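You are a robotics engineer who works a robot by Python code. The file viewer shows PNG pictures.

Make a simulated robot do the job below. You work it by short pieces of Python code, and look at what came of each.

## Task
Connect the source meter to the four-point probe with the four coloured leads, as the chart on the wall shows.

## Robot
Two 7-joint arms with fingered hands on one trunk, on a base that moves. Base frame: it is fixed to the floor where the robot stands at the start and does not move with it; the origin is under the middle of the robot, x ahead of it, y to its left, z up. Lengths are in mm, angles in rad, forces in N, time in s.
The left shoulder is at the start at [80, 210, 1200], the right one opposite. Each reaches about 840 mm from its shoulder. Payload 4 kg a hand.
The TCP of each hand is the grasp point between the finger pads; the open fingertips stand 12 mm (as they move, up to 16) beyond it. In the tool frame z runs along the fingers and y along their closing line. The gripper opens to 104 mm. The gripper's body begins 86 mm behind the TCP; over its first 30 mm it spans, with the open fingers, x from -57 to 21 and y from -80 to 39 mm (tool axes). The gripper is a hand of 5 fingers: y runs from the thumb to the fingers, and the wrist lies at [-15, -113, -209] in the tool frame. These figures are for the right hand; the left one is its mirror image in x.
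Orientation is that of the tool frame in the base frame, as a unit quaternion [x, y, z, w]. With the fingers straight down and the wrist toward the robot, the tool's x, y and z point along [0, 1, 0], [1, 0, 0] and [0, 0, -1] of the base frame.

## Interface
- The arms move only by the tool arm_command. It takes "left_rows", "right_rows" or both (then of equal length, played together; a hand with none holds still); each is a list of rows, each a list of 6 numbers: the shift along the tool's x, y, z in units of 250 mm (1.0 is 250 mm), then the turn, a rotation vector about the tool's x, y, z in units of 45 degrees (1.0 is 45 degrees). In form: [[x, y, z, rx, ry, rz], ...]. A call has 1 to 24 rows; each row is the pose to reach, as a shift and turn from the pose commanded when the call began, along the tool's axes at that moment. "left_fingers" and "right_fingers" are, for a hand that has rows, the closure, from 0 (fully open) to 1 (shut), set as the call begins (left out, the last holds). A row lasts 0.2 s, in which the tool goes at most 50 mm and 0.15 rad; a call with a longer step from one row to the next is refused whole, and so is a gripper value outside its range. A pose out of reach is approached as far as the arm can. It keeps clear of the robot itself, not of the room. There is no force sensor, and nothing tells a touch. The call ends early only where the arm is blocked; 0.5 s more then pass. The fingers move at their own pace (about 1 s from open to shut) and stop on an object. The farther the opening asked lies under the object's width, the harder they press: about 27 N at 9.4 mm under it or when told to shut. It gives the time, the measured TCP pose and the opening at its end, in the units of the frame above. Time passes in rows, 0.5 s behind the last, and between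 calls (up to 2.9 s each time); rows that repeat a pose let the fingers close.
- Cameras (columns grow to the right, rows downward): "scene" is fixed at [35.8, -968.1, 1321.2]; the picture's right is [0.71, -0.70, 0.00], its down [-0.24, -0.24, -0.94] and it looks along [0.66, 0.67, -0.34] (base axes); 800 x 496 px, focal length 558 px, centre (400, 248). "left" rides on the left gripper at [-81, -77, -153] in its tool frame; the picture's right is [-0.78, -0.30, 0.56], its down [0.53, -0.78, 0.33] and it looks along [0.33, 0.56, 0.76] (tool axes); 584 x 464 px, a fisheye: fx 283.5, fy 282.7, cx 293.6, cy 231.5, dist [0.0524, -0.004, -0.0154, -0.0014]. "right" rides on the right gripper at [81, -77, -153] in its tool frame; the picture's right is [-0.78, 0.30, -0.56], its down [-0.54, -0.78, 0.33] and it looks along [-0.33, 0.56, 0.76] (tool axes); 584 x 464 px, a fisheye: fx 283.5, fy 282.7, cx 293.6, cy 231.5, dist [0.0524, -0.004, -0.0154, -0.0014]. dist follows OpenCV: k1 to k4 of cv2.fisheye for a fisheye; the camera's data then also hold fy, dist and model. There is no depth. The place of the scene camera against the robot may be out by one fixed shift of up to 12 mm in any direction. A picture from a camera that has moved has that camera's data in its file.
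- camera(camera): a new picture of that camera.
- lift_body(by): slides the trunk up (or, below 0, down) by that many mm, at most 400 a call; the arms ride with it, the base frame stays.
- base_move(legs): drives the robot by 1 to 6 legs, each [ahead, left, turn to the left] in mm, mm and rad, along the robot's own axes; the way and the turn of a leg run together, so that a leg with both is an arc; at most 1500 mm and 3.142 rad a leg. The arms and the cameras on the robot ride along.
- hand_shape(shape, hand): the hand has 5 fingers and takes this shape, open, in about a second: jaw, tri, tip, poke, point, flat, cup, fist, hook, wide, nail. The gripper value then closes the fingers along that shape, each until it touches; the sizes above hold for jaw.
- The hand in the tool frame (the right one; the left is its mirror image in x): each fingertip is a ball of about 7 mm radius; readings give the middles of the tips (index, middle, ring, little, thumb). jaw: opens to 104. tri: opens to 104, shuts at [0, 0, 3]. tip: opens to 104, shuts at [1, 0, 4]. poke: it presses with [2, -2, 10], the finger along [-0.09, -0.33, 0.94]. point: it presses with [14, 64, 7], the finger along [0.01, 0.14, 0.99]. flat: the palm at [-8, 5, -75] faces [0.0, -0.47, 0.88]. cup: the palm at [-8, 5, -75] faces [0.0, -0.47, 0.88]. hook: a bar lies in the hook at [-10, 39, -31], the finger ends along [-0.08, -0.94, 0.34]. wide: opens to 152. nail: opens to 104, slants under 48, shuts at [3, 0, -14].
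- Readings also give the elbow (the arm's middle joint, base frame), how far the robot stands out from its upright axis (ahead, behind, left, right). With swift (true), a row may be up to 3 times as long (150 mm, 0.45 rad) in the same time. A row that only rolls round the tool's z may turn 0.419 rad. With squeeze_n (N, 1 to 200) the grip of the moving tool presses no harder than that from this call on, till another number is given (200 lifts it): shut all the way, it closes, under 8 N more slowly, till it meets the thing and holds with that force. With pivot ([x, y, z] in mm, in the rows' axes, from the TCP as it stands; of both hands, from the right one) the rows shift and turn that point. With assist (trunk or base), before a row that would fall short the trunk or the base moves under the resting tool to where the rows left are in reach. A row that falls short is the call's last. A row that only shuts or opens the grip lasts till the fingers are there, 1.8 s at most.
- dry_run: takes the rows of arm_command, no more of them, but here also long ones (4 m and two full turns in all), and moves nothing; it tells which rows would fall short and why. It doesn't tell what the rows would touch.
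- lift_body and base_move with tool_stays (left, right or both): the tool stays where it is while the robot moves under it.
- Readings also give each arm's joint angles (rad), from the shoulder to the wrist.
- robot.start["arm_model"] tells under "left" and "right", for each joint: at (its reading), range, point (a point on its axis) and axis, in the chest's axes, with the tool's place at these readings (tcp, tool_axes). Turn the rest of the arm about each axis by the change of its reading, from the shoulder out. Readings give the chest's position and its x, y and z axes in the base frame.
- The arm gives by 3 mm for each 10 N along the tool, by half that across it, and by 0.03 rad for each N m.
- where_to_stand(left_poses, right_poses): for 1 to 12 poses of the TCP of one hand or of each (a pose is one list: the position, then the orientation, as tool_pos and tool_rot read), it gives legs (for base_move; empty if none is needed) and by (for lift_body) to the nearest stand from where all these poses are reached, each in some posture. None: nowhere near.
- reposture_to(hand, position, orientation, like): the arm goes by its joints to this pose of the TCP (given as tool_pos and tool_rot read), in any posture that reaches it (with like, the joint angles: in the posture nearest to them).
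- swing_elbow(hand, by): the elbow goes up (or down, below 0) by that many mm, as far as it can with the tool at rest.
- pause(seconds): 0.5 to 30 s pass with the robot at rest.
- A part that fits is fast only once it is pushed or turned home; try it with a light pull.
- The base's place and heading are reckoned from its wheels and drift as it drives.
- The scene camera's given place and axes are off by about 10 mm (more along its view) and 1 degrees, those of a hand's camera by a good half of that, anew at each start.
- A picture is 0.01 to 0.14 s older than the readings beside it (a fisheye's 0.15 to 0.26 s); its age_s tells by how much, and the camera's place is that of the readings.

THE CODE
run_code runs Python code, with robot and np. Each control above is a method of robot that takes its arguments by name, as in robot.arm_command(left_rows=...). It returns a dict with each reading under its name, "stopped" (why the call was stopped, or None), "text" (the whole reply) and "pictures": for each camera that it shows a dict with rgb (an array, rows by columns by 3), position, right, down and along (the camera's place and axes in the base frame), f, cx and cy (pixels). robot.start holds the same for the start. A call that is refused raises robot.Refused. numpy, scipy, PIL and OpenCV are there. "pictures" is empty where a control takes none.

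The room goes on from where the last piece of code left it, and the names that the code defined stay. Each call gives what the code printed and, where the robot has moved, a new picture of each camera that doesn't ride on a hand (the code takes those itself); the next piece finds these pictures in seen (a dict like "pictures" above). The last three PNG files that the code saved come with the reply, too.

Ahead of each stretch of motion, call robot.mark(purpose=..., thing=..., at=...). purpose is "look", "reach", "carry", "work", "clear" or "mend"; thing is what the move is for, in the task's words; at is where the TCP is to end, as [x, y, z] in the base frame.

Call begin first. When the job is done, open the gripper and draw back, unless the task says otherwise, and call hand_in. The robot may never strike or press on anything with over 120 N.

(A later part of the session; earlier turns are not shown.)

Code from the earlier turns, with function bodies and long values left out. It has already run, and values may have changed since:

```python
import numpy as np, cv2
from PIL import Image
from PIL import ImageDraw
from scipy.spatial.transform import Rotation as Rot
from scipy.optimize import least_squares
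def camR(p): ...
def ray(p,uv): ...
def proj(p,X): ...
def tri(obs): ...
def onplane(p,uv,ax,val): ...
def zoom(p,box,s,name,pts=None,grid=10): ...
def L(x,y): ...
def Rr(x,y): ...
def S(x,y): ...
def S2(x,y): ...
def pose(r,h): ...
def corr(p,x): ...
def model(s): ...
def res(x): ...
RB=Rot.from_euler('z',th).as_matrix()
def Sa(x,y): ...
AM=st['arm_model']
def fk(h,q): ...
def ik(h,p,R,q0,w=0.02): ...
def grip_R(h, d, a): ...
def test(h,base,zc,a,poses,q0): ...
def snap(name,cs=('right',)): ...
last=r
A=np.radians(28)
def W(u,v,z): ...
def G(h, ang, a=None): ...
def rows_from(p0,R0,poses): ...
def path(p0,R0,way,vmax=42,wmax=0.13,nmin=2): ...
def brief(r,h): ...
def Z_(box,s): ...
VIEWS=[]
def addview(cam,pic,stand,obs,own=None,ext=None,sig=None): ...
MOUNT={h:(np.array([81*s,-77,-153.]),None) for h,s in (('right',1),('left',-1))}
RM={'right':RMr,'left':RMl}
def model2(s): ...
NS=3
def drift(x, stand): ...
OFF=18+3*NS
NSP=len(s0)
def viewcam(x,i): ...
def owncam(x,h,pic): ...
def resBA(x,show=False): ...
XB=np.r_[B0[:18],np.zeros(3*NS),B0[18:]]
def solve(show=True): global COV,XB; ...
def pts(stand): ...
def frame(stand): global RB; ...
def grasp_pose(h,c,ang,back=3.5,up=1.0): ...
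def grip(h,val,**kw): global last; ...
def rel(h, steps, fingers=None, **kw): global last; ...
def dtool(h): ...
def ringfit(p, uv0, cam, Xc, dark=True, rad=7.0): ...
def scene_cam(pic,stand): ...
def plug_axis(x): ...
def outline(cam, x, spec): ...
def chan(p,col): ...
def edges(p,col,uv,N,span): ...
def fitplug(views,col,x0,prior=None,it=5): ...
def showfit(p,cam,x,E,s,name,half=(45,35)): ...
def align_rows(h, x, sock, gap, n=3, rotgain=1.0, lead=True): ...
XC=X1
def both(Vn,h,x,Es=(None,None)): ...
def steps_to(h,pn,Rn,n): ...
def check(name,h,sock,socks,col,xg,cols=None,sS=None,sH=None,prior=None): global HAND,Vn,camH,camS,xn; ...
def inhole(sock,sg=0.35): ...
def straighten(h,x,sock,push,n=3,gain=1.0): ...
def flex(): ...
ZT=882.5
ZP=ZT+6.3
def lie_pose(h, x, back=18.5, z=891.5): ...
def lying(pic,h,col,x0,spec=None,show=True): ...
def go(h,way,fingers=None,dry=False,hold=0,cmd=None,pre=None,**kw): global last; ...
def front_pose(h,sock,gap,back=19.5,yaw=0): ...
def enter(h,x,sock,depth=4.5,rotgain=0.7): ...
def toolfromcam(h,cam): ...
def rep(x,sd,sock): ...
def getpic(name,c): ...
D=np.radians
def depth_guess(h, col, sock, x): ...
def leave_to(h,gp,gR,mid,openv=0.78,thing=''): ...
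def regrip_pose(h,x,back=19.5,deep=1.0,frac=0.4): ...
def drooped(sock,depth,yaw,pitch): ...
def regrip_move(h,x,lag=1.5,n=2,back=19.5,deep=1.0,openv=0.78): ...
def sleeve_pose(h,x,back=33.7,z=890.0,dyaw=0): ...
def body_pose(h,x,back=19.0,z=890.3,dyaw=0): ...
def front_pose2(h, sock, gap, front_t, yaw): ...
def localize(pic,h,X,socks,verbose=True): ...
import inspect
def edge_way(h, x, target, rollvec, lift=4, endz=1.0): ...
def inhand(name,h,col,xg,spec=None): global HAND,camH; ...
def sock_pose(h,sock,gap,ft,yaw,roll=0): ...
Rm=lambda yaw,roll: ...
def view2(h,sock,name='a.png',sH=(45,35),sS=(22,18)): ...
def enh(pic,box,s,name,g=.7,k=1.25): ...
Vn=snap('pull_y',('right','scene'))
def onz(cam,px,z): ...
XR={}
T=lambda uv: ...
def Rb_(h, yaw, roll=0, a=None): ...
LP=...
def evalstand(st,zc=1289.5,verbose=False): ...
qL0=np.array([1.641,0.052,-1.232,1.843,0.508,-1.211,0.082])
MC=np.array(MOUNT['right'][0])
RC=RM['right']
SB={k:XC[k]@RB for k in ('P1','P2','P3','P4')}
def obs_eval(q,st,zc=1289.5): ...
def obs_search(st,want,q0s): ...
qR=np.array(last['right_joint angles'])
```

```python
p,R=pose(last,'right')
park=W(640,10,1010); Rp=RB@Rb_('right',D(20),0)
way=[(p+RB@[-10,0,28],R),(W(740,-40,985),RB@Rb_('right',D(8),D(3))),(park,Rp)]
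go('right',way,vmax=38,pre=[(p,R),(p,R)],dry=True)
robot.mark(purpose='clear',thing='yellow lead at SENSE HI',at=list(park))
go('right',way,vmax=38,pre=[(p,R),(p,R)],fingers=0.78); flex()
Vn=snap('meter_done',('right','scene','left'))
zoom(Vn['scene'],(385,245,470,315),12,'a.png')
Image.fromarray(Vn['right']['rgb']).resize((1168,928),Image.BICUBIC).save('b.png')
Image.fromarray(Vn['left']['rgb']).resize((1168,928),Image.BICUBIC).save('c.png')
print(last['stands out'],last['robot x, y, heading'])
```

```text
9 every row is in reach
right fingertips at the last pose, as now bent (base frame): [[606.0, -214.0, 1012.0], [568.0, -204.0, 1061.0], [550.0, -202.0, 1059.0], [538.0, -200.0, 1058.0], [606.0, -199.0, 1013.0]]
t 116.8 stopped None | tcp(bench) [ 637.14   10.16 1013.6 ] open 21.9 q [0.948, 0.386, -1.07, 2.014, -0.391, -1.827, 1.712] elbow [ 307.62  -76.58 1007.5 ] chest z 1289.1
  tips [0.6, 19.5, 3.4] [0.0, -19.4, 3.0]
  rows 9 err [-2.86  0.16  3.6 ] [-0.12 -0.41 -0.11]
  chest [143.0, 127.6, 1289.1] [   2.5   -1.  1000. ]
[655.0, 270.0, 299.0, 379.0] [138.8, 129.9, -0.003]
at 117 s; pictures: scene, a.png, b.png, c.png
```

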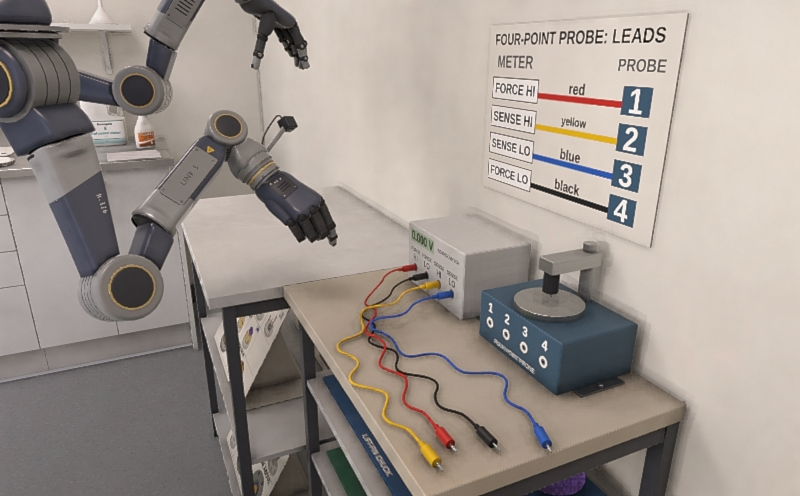

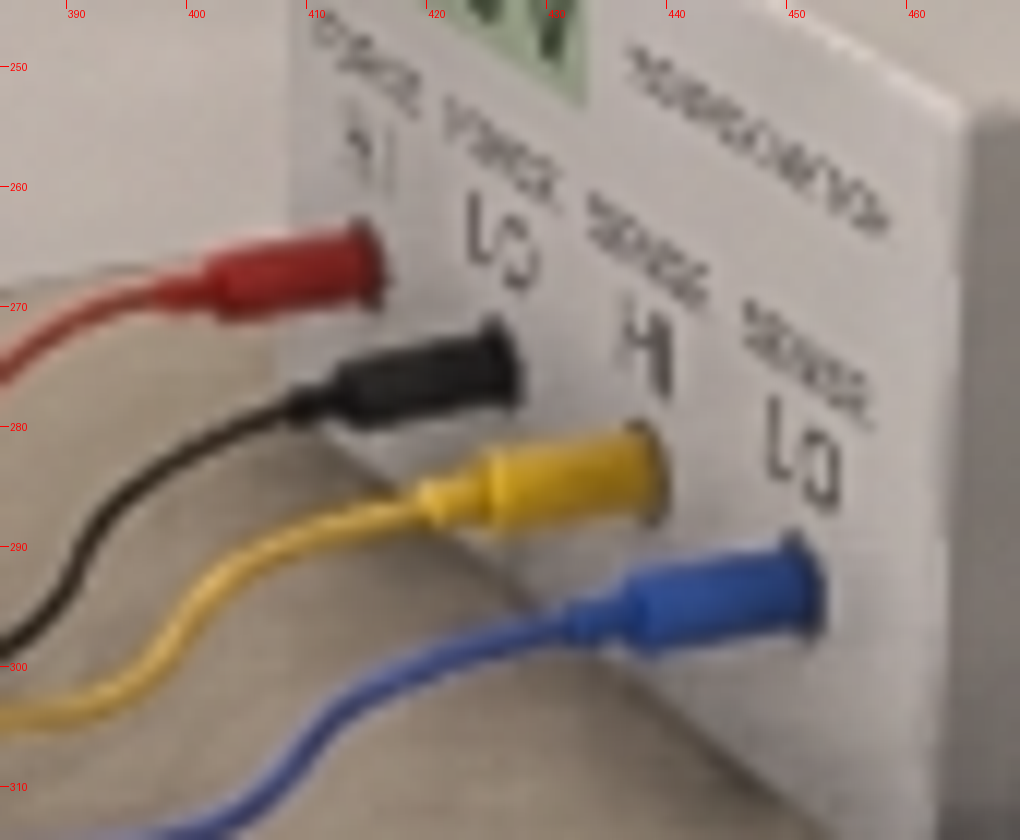

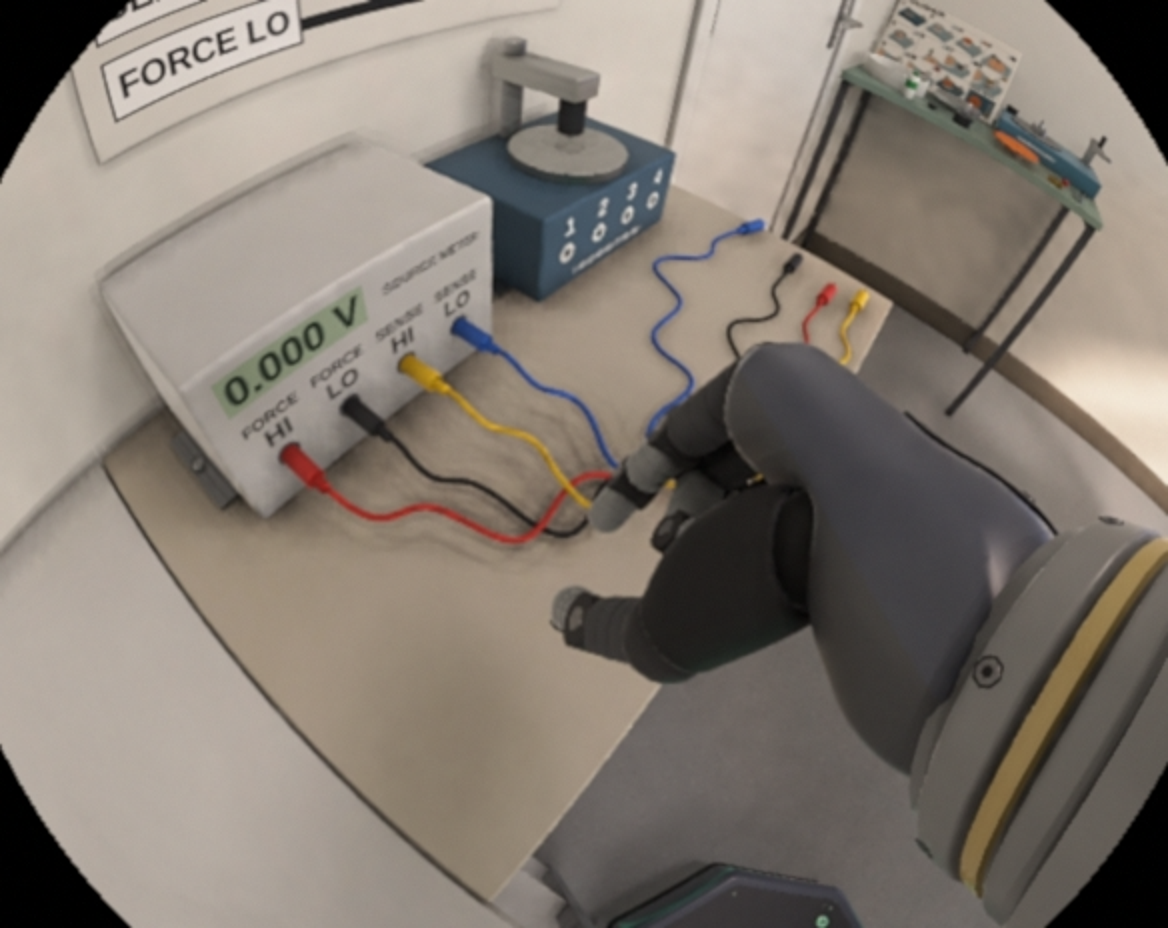

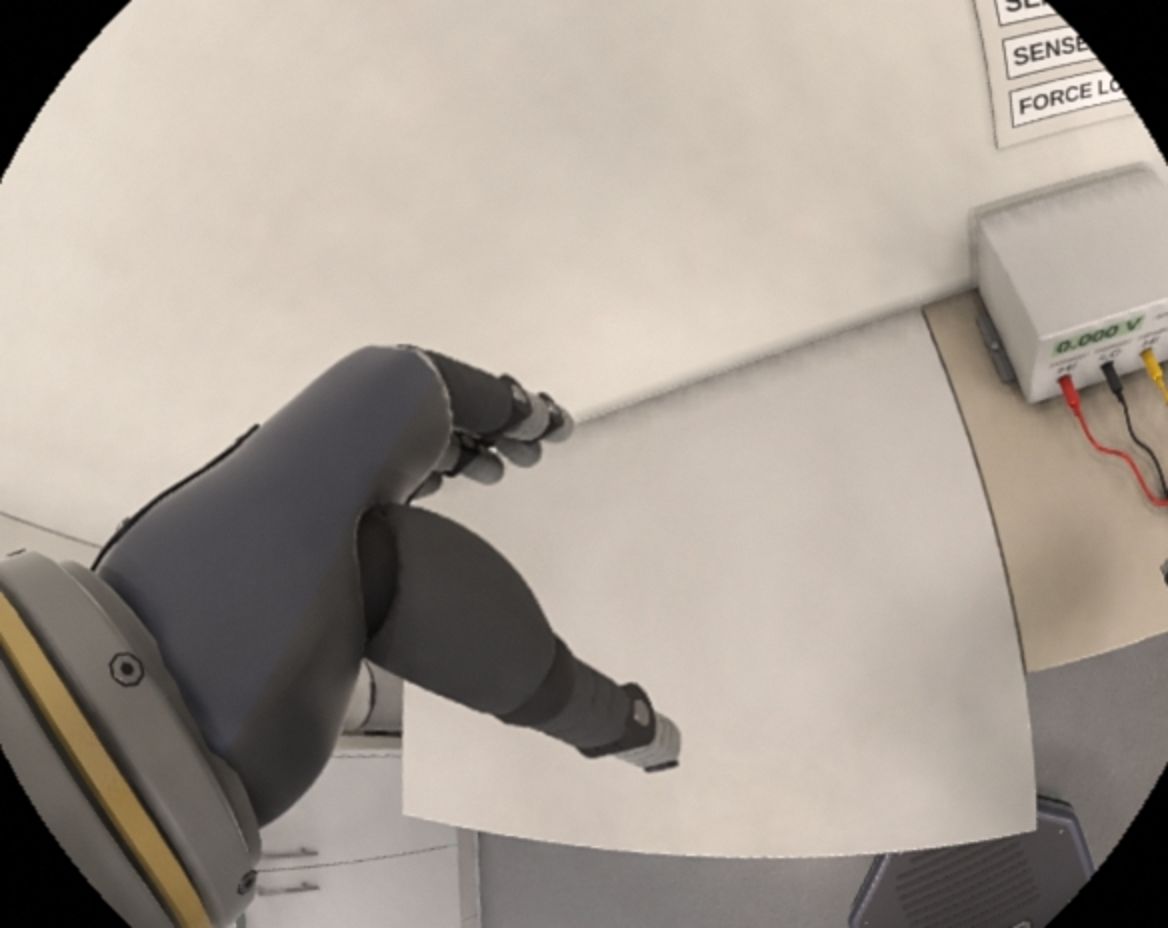

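```python
def onz(cam,px,z): return onplane(cam,np.array(px,float),2,z)
cam=corr(Vn['right'],XB[6:12])
for px in ((475,206),(483,175),(445,152),(583,255)): print(px,(onz(cam,px,0)@RB).round())
camL=corr(Vn['left'],XB[0:6])
for px in ((520,398),(537,402),(547,437),(438,428),(426,457)): print('base',px,[(onz(camL,px,z)@RB).round()[:2] for z in (200,300)])
print('table corner',onz(camL,(517,414),882.5)@RB)
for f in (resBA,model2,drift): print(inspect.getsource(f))
print(NS,OFF,NSP,len(VIEWS),[(v['cam'],v['stand'],list(v['obs']),len(v['own']),len(v['ext'])) for v in VIEWS])
solve()
```

```text
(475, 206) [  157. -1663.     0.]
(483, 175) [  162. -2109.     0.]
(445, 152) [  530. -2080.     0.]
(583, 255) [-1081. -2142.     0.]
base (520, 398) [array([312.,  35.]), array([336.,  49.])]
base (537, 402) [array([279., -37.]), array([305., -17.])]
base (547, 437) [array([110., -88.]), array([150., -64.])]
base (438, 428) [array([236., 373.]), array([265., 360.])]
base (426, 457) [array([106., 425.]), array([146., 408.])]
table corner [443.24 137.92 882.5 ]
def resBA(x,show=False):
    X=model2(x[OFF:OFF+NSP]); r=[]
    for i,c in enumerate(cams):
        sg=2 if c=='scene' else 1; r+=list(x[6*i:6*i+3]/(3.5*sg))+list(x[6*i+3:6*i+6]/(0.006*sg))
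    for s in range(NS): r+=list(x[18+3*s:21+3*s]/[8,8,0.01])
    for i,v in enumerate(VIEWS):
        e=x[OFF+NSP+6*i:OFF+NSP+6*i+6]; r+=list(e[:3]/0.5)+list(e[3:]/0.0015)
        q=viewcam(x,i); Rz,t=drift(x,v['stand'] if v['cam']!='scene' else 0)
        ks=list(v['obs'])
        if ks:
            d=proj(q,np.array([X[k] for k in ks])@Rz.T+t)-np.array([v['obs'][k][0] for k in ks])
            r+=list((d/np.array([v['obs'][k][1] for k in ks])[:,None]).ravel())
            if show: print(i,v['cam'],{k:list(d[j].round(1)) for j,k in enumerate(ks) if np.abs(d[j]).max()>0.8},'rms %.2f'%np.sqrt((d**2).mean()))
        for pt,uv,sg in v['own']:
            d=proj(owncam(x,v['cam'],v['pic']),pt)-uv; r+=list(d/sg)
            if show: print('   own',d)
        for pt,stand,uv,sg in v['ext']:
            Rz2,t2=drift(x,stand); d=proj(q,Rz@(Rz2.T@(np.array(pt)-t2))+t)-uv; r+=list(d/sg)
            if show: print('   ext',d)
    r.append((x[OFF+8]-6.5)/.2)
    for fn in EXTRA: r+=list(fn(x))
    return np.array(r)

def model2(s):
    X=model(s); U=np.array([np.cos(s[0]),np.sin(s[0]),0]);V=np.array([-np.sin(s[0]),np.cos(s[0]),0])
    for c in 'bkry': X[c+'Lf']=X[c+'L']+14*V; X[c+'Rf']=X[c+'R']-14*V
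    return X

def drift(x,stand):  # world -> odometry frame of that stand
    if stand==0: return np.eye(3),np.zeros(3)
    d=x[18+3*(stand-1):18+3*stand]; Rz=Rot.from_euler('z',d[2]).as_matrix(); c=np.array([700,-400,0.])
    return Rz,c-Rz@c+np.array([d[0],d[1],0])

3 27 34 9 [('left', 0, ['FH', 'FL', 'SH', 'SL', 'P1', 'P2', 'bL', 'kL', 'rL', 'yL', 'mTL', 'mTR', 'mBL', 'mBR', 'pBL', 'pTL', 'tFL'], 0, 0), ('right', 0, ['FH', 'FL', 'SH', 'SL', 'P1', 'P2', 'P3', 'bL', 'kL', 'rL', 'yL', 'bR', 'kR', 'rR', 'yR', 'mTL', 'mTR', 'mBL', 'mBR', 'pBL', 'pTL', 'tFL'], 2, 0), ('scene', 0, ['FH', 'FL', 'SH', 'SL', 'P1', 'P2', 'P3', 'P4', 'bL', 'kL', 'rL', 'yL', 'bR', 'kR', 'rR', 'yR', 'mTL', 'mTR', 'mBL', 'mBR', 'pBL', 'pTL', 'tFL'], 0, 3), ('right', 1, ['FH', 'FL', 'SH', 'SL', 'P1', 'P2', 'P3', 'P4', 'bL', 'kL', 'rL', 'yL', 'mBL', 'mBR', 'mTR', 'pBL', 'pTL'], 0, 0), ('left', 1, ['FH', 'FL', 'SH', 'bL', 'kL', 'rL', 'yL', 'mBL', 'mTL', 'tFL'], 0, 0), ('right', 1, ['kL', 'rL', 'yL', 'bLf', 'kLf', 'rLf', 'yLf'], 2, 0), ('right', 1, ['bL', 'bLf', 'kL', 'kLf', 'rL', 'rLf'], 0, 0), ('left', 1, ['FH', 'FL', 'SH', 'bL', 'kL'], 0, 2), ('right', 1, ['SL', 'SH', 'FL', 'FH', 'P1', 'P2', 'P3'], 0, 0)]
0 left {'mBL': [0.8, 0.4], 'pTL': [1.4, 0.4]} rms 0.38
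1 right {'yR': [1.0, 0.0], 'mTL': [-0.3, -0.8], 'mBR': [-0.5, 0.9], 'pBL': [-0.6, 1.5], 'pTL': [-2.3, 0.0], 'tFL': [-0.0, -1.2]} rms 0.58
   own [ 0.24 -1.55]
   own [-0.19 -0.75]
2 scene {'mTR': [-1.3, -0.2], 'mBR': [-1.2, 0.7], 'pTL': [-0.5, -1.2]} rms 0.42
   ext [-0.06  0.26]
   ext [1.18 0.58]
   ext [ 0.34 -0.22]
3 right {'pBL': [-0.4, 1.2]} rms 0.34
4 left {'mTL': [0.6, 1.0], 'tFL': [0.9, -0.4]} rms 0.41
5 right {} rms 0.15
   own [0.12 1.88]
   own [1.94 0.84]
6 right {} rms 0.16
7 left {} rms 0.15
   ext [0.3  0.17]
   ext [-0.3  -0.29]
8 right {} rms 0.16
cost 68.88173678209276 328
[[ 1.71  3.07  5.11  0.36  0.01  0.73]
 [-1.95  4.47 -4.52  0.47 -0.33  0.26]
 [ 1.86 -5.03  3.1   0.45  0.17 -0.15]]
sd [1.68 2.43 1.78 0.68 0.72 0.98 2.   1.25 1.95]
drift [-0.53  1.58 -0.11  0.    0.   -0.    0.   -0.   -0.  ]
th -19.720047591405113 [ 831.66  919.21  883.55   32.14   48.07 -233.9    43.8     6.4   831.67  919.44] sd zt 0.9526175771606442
at 117 s; pictures: none, as the robot has not moved
```

```python
pic=Vn['right']; cam=corr(pic,XB[6:12])
ob={k:ringfit(pic,proj(cam,XC[k]),cam,XC[k],dark=False,rad=8.3)[0] for k in ('P1','P2','P3','P4')}; print({k:(ob[k]-proj(cam,XC[k])).round(2) for k in ob})
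addview('right',pic,1,ob)
o=np.array(last['robot x, y, heading']); b=np.r_[o[:2],0]@RB; th=np.arctan2(RB[1,0],RB[0,0]); hd=o[2]-th; print(b,np.degrees(hd))
def leg(p0,h0,p1,h1):
    dh=h1-h0; m=(h0+h1)/2; d=np.array(p1)-p0; s=np.sinc(dh/2/np.pi)
    return [float((d[0]*np.cos(m)+d[1]*np.sin(m))/s),float((-d[0]*np.sin(m)+d[1]*np.cos(m))/s),float(dh)]
legs=[leg(b[:2],hd,(90,-130),hd-D(6)),leg(np.array([90,-130]),hd-D(6),(110,-500),D(-14))]; print(legs)
gp,gR=body_pose('left',XR['r'])
robot.mark(purpose='reach',thing='red lead, probe end (drive to the probe)',at=list(gp))
last=robot.base_move(legs=legs); print(last['stopped'],last['t'],last['robot x, y, heading'])
o=np.array(last['robot x, y, heading']); print(np.r_[o[:2],0]@RB,np.degrees(o[2]-th))
Vn=snap('stand2',('right','scene','left'))
Image.fromarray(Vn['right']['rgb']).resize((1168,928),Image.BICUBIC).save('b.png')
Image.fromarray(Vn['left']['rgb']).resize((1168,928),Image.BICUBIC).save('c.png')
brief(last,'left'); brief(last,'right')
```

```text
{'P1': array([ 0.15, -0.11]), 'P2': array([ 0.01, -0.29]), 'P3': array([ 0.25, -0.37]), 'P4': array([-0.08, -0.07])}
[ 86.5  169.28   0.  ] 19.65958268202619
[[-82.48424689505237, -287.8574119946418, -0.10471975511965978], [21.30535019752446, -373.5557571477311, -0.48275078752896083]]
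None 121.7 [-60.9, -516.2, -0.586]
[ 117.83 -506.25    0.  ] -13.743856774100802
t 121.7 stopped None | tcp(bench) [ 659.58 -696.12 1301.  ] open 103.7 q [-0.609, 1.515, 0.063, 1.014, -0.433, -1.929, 0.307] elbow [ 434.54 -544.04 1254.5 ] chest z 1289.9
  tips [-6.3, 58.7, 2.3] [-0.3, -58.8, 2.4]
t 121.7 stopped None | tcp(bench) [ 482.63 -941.5  1015.  ] open 21.9 q [0.946, 0.386, -1.07, 2.014, -0.391, -1.831, 1.714] elbow [ 160.13 -829.57 1006.  ] chest z 1289.9
  tips [0.6, 19.5, 3.4] [0.0, -19.4, 3.0]
at 122 s; pictures: scene, b.png, c.png
```

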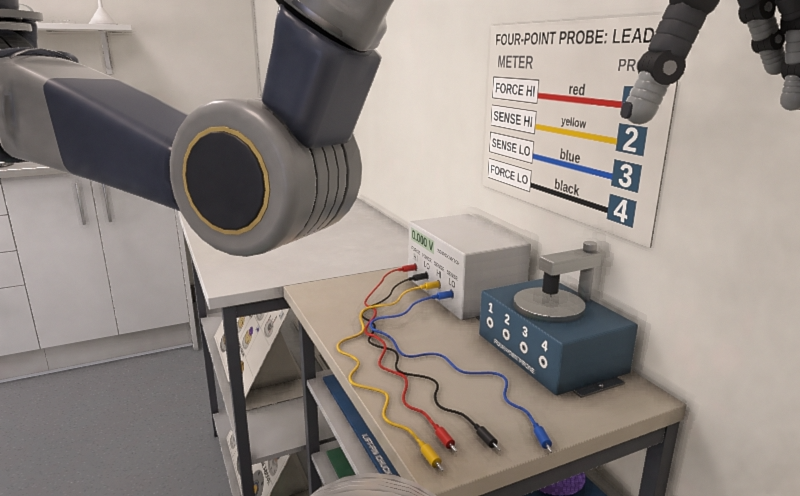

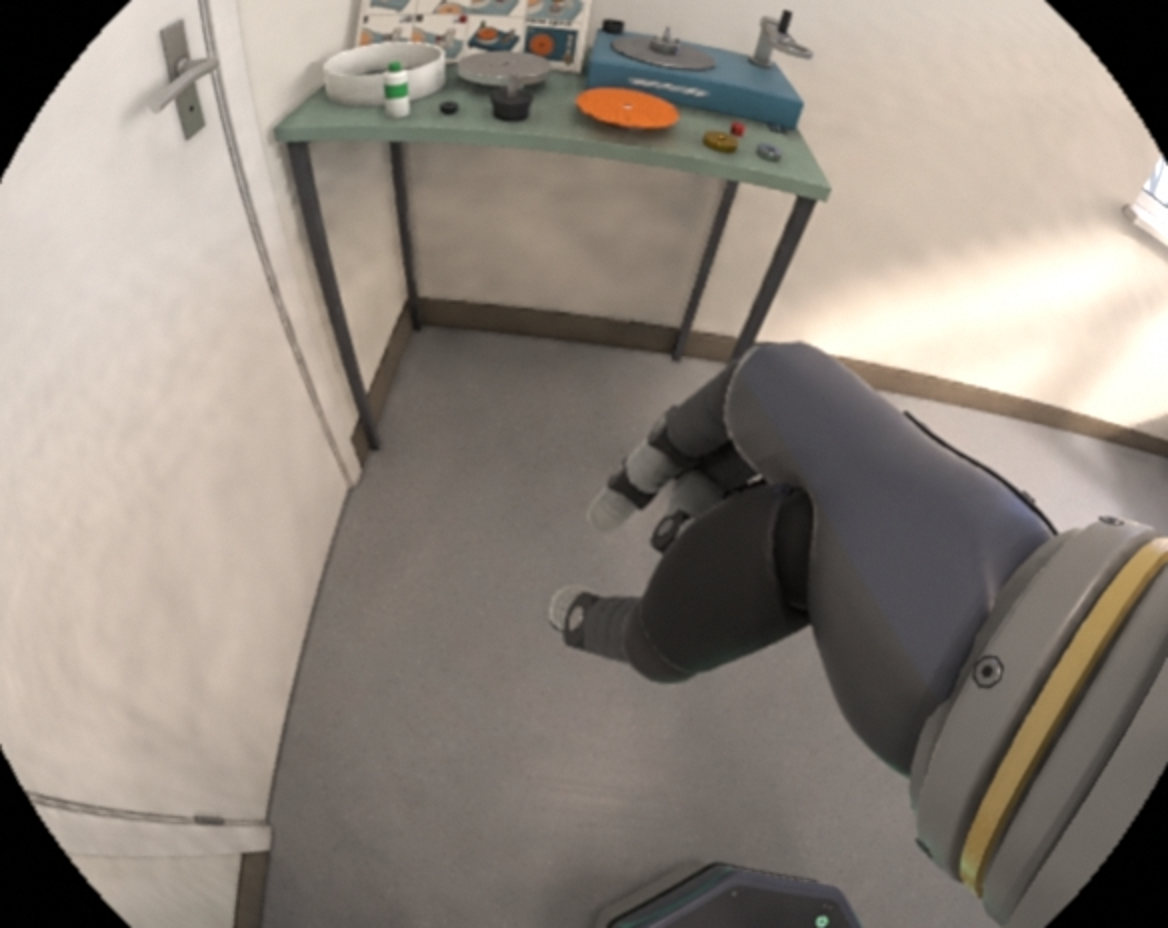

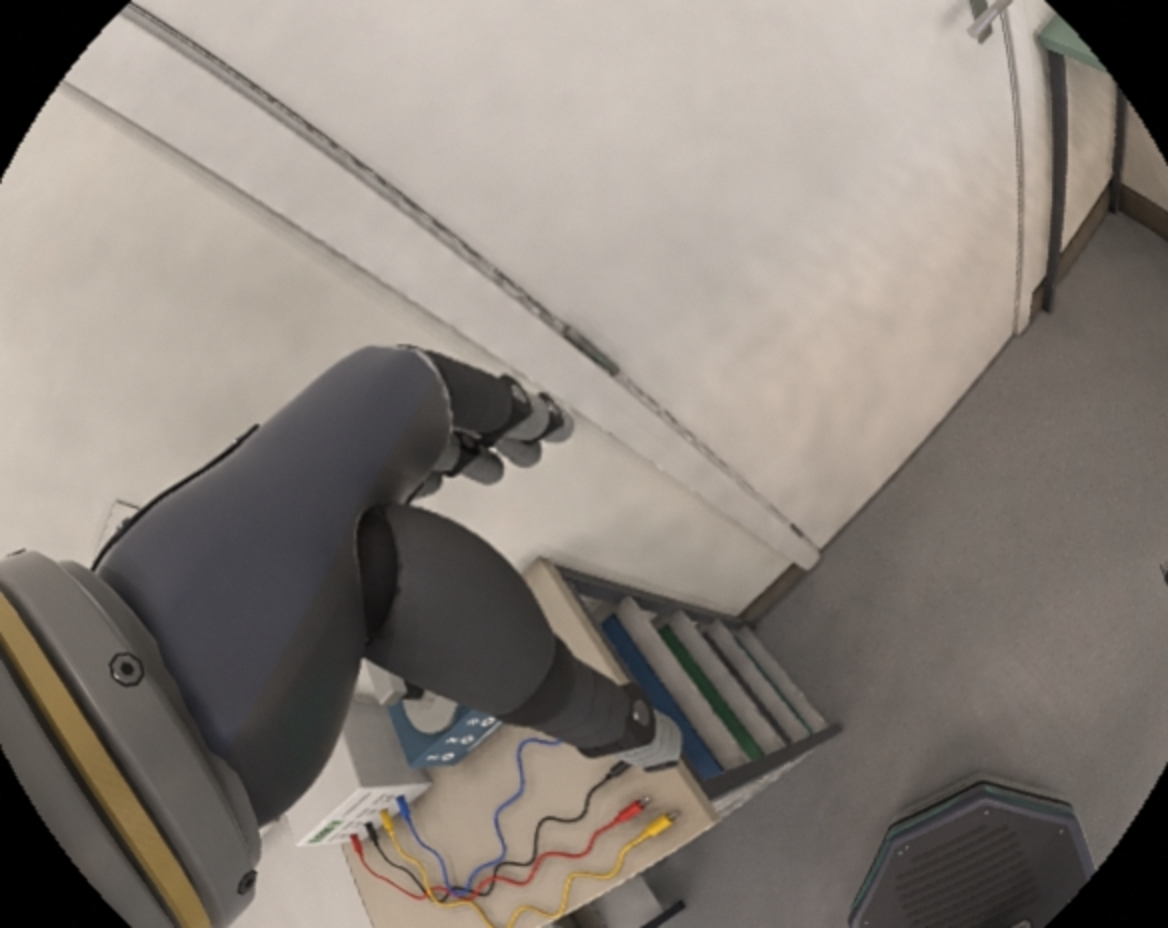

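```python
pic=Vn['left']; cam=corr(pic,XB[0:6])
Pts=[XC[k] for k in ('P1','P2','P3','P4','FH','FL','SH','SL')]+[plug_axis(XR[c])[0]-t*plug_axis(XR[c])[1] for c in 'ryk' for t in (0,27.5)]+[W(584.5,-483,ZT)]
uv=proj(cam,np.array(Pts)); print(uv.round(1))
zoom(pic,(205,345,370,440),9,'a.png',pts=uv)
p,R=pose(last,'left'); tips=np.array(last['left_fingertips'])@R.T+p
camS=scene_cam(Vn['scene'],1); uv=proj(camS,tips); print(uv.round(1))
zoom(Vn['scene'],(600,40,800,140),7,'b.png',pts=uv)
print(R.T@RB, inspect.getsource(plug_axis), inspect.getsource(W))
```

```text
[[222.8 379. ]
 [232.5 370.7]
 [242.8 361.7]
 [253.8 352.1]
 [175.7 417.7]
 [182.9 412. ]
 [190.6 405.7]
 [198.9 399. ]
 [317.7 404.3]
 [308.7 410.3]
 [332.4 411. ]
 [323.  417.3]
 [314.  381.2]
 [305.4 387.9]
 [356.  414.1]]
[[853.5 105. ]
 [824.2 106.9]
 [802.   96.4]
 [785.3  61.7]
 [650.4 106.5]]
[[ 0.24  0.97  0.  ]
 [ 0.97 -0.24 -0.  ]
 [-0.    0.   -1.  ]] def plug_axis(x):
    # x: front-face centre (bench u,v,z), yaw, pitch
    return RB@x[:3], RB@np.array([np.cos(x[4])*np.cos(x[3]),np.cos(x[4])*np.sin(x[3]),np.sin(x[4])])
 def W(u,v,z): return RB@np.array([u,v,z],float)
at 122 s; pictures: a.png, b.png
```

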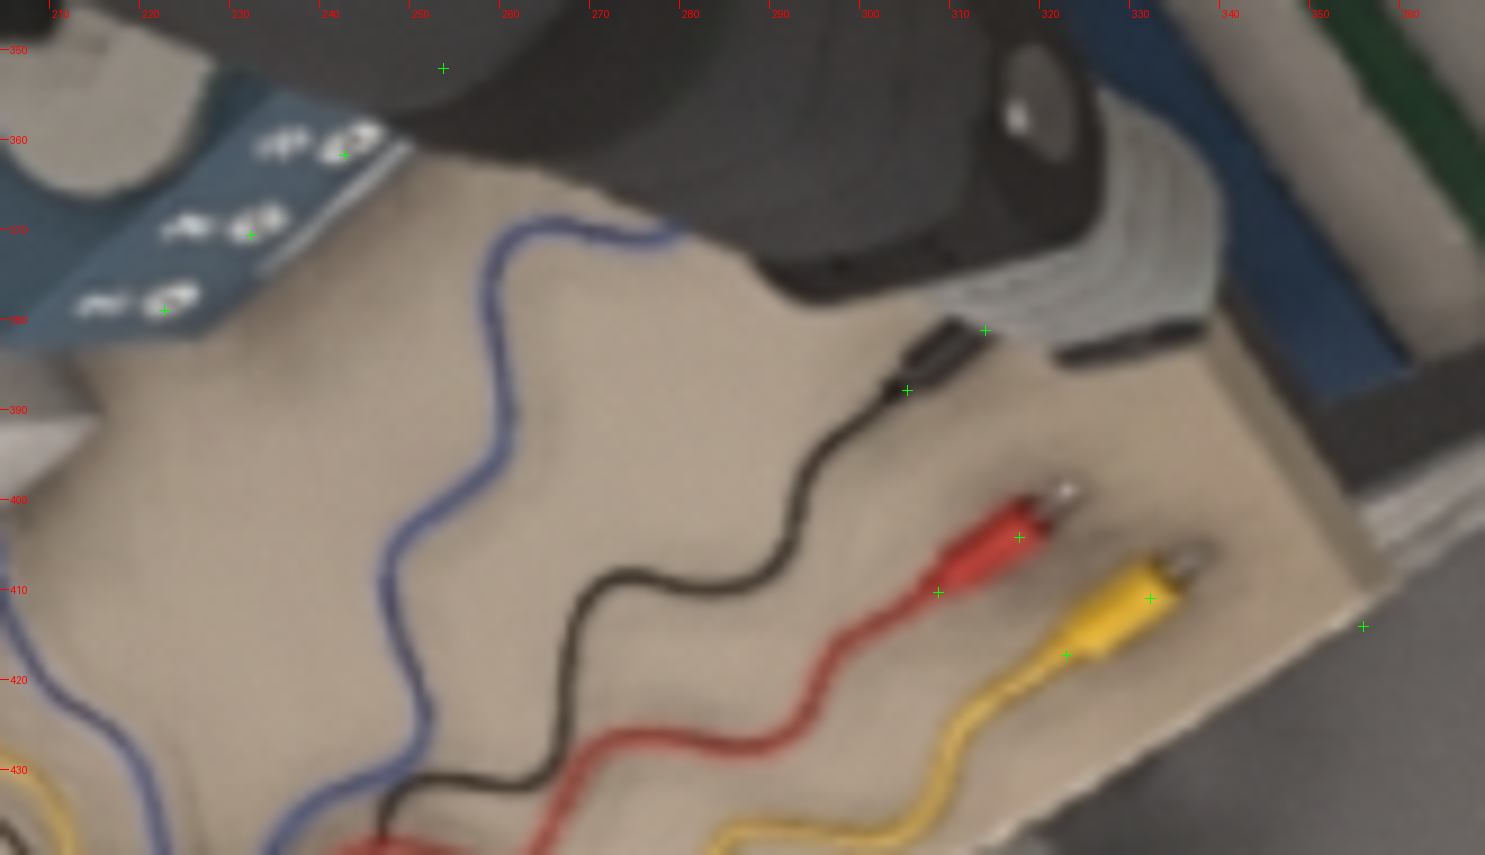

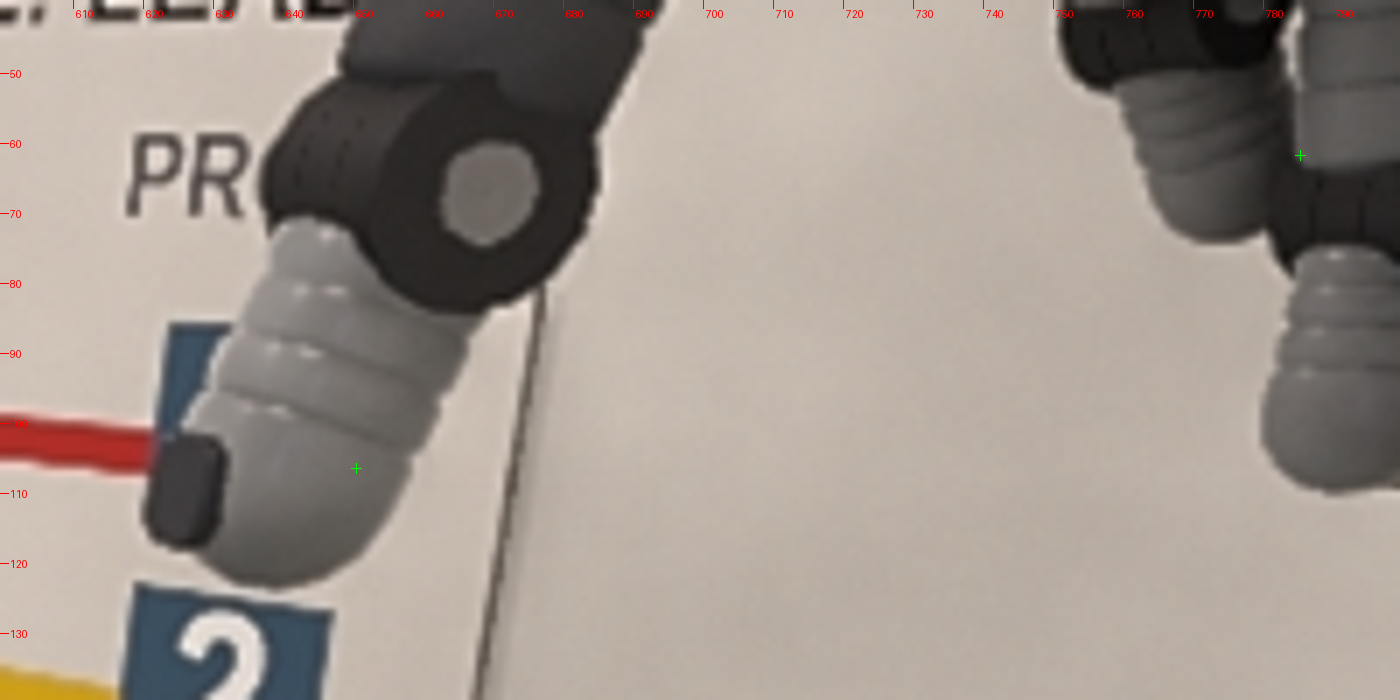

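```python
Zc=Z_((205,345,370,440),9)
addview('left',Vn['left'],2,{'P1':Zc(171,299),'P2':Zc(259,223),'P3':Zc(350,142)},sig=0.4)
Zs=Z_((600,40,800,140),7)
addview('scene',Vn['scene'],0,{},ext=[(tips[4],2,Zs(283,492),2.5),(tips[2],2,Zs(1340,412),2.5),(tips[3],2,Zs(1218,178),2.5)])
RB1=RB.copy(); XC1=dict(XC); camS1=scene_cam(Vn['scene'],1)
solve(); frame(2); XC=pts(2); STAND=2
print({k:(XC[k]@RB).round(1) for k in ('FH','SL','P1','P2','P3','P4')})
def free_plugs(cols='rykb'):
    camS=scene_cam(Vn['scene'],STAND)
    for col in cols:
        c,d=plug_axis(XR[col]); x0=XR[col].copy(); 
        x,sd,Es,f=fitplug([(Vn['scene'],camS,[('a',2,26),('b',2,26),('f',-1,1)],0.4,2.0)],col,x0,prior=lambda y:[(y[2]-ZP)*20,y[4]*500]); XR[col]=x; print(col,x[:3],np.degrees(x[3]))
sh=XC['P3']@RB-XC1['P3']@RB1; print('shift',sh)
for c in XR: XR[c][:2]+=sh[:2]
free_plugs()
```

```text
0 left {'mBL': [0.9, 0.4], 'pTL': [1.4, 0.4]} rms 0.38
1 right {'yR': [1.0, 0.0], 'mTL': [-0.3, -0.8], 'mBR': [-0.5, 0.9], 'pBL': [-0.6, 1.5], 'pTL': [-2.3, 0.0], 'tFL': [-0.0, -1.2]} rms 0.58
   own [ 0.22 -1.49]
   own [-0.19 -0.78]
2 scene {'mTR': [-1.3, -0.1], 'mBR': [-1.2, 0.7], 'pTL': [-0.5, -1.2]} rms 0.41
   ext [0.05 0.82]
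   ext [1.6  1.19]
   ext [ 0.34 -0.29]
3 right {'pBL': [-0.5, 1.2]} rms 0.34
4 left {'mTL': [0.6, 1.0], 'tFL': [0.9, -0.4]} rms 0.41
5 right {} rms 0.15
   own [0.1  1.92]
   own [1.93 0.85]
6 right {} rms 0.16
7 left {} rms 0.15
   ext [0.29 0.21]
   ext [-0.33 -0.26]
8 right {} rms 0.16
9 right {} rms 0.12
10 left {} rms 0.07
   ext [-0.74 -1.62]
   ext [ 0.   -0.31]
   ext [ 1.26 -1.21]
cost 70.8635898798035 366
[[ 1.65  2.78  4.98  0.33  0.01  0.72]
 [-2.05  4.4  -4.63  0.46 -0.3   0.24]
 [ 1.76 -5.98  1.64  0.4   0.19 -0.19]]
sd [1.66 2.24 1.46 0.64 0.7  0.96 1.95 1.09 1.66]
drift [-0.88  1.79 -0.15 -1.12 -2.39  0.04  0.    0.    0.  ]
th -19.671345111024145 [ 832.07  919.19  883.48   31.33   48.09 -234.85   43.81    6.39  832.02  919.51] sd zt 0.9546570346611177
{'FH': array([831.7,  28.2, 919.2]), 'SL': array([ 831.7, -116.1,  919.2]), 'P1': array([ 831.7, -238. ,  919.5]), 'P2': array([ 831.7, -281.8,  919.5]), 'P3': array([ 831.7, -325.6,  919.5]), 'P4': array([ 831.7, -369.4,  919.5])}
shift [ 0.77 -6.99  0.07]
r [ 647.73 -427.18  888.8 ] -90.81106864459474
y [ 617.75 -449.02  888.8 ] -89.56140471979512
k [ 694.41 -453.12  888.8 ] -89.17942426341385
b [ 751.46 -480.3   888.8 ] -107.41026393847926
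at 122 s; pictures: none, as the robot has not moved
```

```python
gp,gR=body_pose('left',XR['r'])
way=[(gp+RB@[0,-20,120],gR),(gp+[0,0,26],gR)]
go('left',way,dry=True,vmax=42)
robot.mark(purpose='reach',thing='red lead, probe end',at=list(gp))
last=robot.hand_shape(shape='tip',hand='left')
go('left',way,vmax=42,fingers=0.78); flex()
Vn=snap('hov_r2',('left','scene'))
Image.fromarray(Vn['left']['rgb']).resize((1168,928),Image.BICUBIC).save('b.png')
LS=[('b',1.5,26),('a',1.5,7),('f',-1,1)]
x=lying(Vn['left'],'left','r',XR['r'],spec=LS)
```

```text
13 every row is in reach
left fingertips at the last pose, as now bent (base frame): [[527.0, -624.0, 915.0], [533.0, -611.0, 906.0], [539.0, -595.0, 902.0], [544.0, -574.0, 911.0], [419.0, -578.0, 913.0]]
t 126.5 stopped None | tcp(bench) [ 648.66 -402.24  914.5 ] open 21.6 q [-0.398, 0.18, 0.841, 1.735, 0.421, -1.29, -0.082] elbow [ 262.82 -357.58  990.8 ] chest z 1289.9
  tips [0.3, 18.3, 3.7] [-0.1, -19.1, 2.8]
  rows 13 err [ 0.33  3.66 -1.8 ] [ 0.22  0.07 -0.3 ]
  chest [-65.1, -513.5, 1289.9] [   1.4   -1.2 1000. ]
lying [ 647.61 -431.76  888.8 ] -89.92910064248161 rms 0.18259596790460383
at 126 s; pictures: scene, b.png, a.png
```

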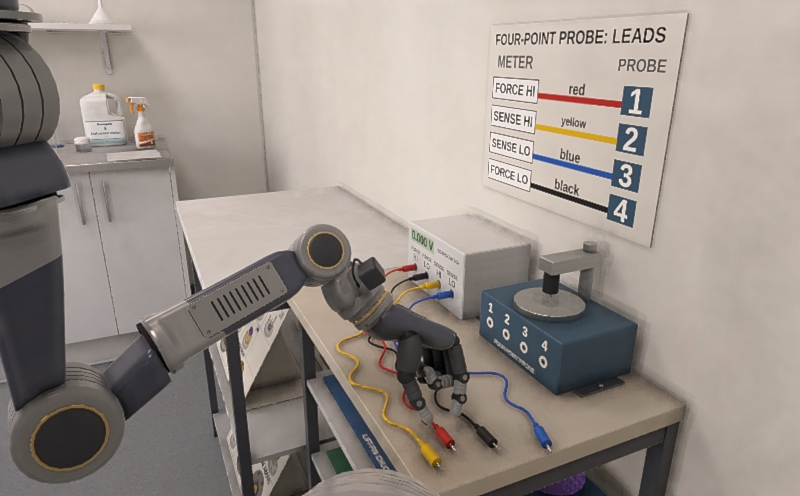

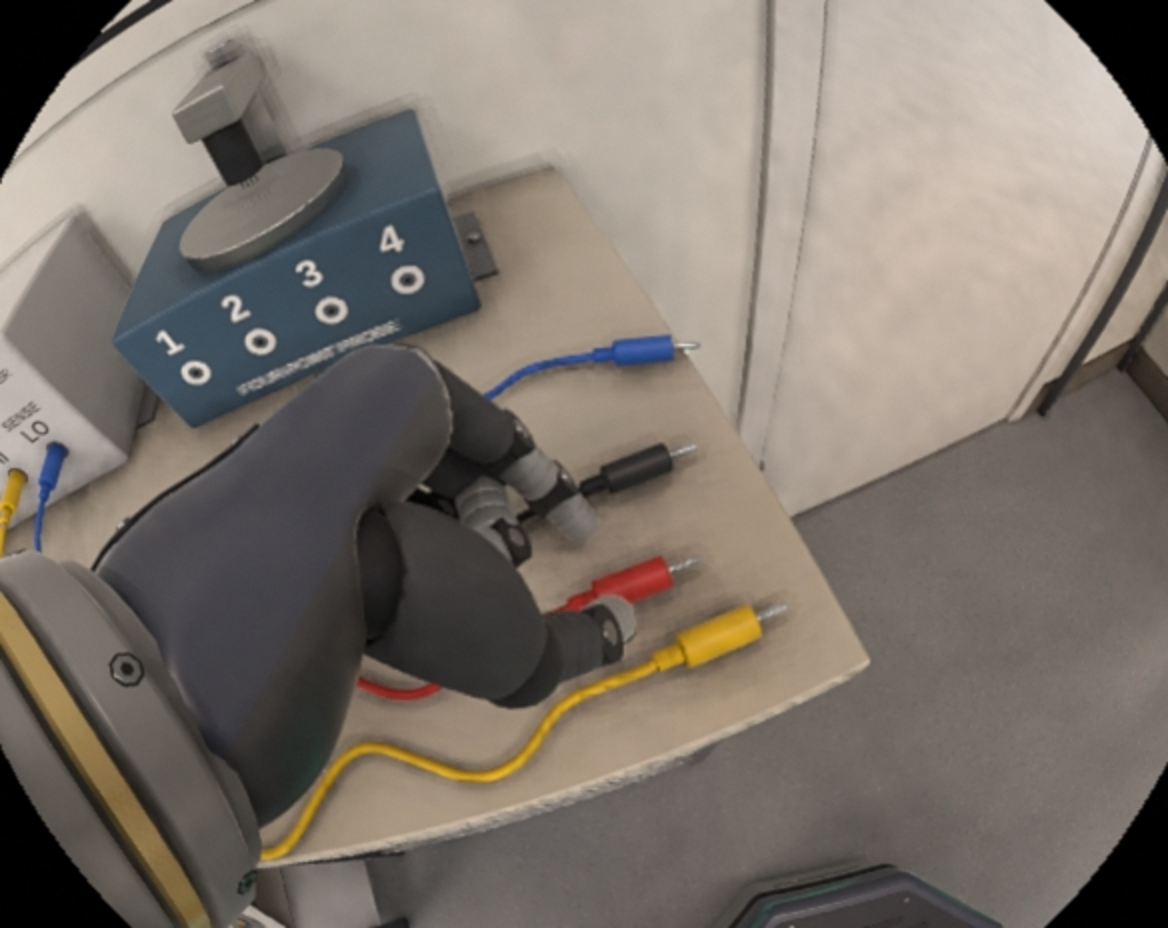

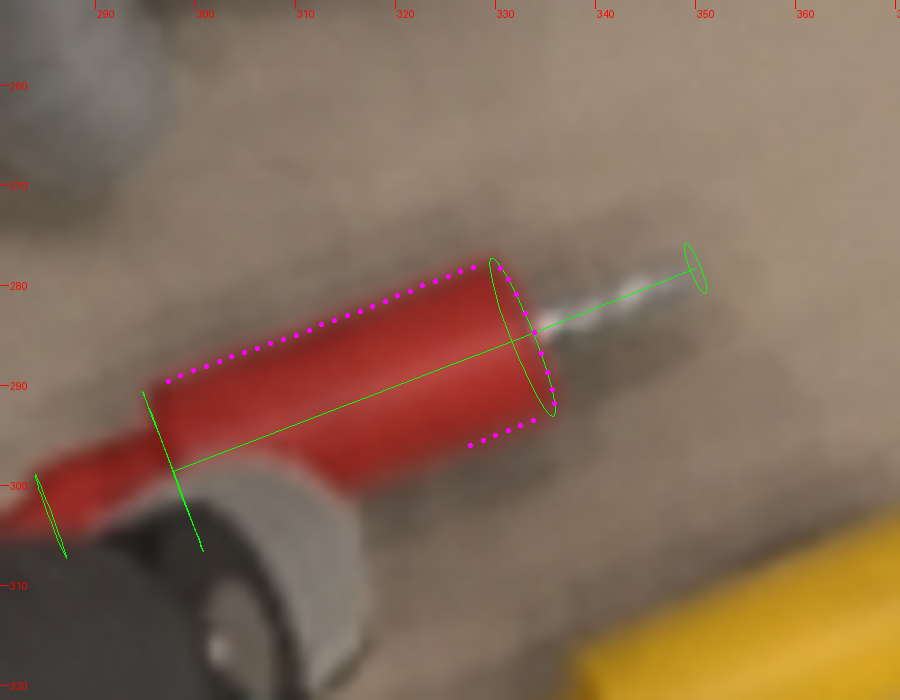

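```python
pic=Vn['left']; cam=corr(pic,XB[0:6])
ob={k:ringfit(pic,proj(cam,XC[k]),cam,XC[k],dark=False,rad=8.3)[0] for k in ('P1','P2','P3','P4')}; print({k:(ob[k]-proj(cam,XC[k])).round(2) for k in ob})
tt=np.array(last['left_fingertips']); oc=owncam(XB,'left',pic); uv=proj(oc,tt[[0,4]]); print(uv)
box=(265,240,330,330); im=zoom(pic,box,11,None,pts=uv); dr=ImageDraw.Draw(im)
for t,u in zip(tt[[0,4]],uv):
    rr=283*7.2/np.linalg.norm(t-oc['position'])*11; X,Y=(u-box[:2]+.5)*11; dr.ellipse([X-rr,Y-rr,X+rr,Y+rr],outline=(0,255,0))
p,R=pose(last,'left'); tips=tt@R.T+p; camS=scene_cam(Vn['scene'],2); us_=proj(camS,tips[[0,4]]); print(us_)
im2=zoom(Vn['scene'],(405,385,475,440),14,None,pts=us_)
o=Image.new('RGB',(im.width+im2.width,im.height)); o.paste(im,(0,0)); o.paste(im2,(im.width,0)); o.save('a.png')
zoom(pic,(40,90,260,250),6,'b.png',pts=[proj(cam,XC[k]) for k in ('P1','P2','P3','P4','pBL','pTL','mBR')])
# the right hand's own view at the same opening, for comparison
pr=getpic('hov_y','right'); print(proj(owncam(XB,'right',pr),np.array([[0,18.5,3.7],[0,-19.1,3]])))
zoom(pr,(262,235,327,325),11,'c.png',pts=proj(owncam(XB,'right',pr),np.array([[0,18.5,3.7],[0,-19.1,3]])))
```

```text
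{'P1': array([-1.52,  0.74]), 'P2': array([-1.39,  0.54]), 'P3': array([-1.18,  0.4 ]), 'P4': array([-1.08,  0.15])}
[[285.4  260.08]
 [302.68 308.45]]
[[452.22 410.17]
 [424.87 417.  ]]
[[302.34 257.21]
 [287.   303.72]]
at 126 s; pictures: a.png, b.png, c.png
```

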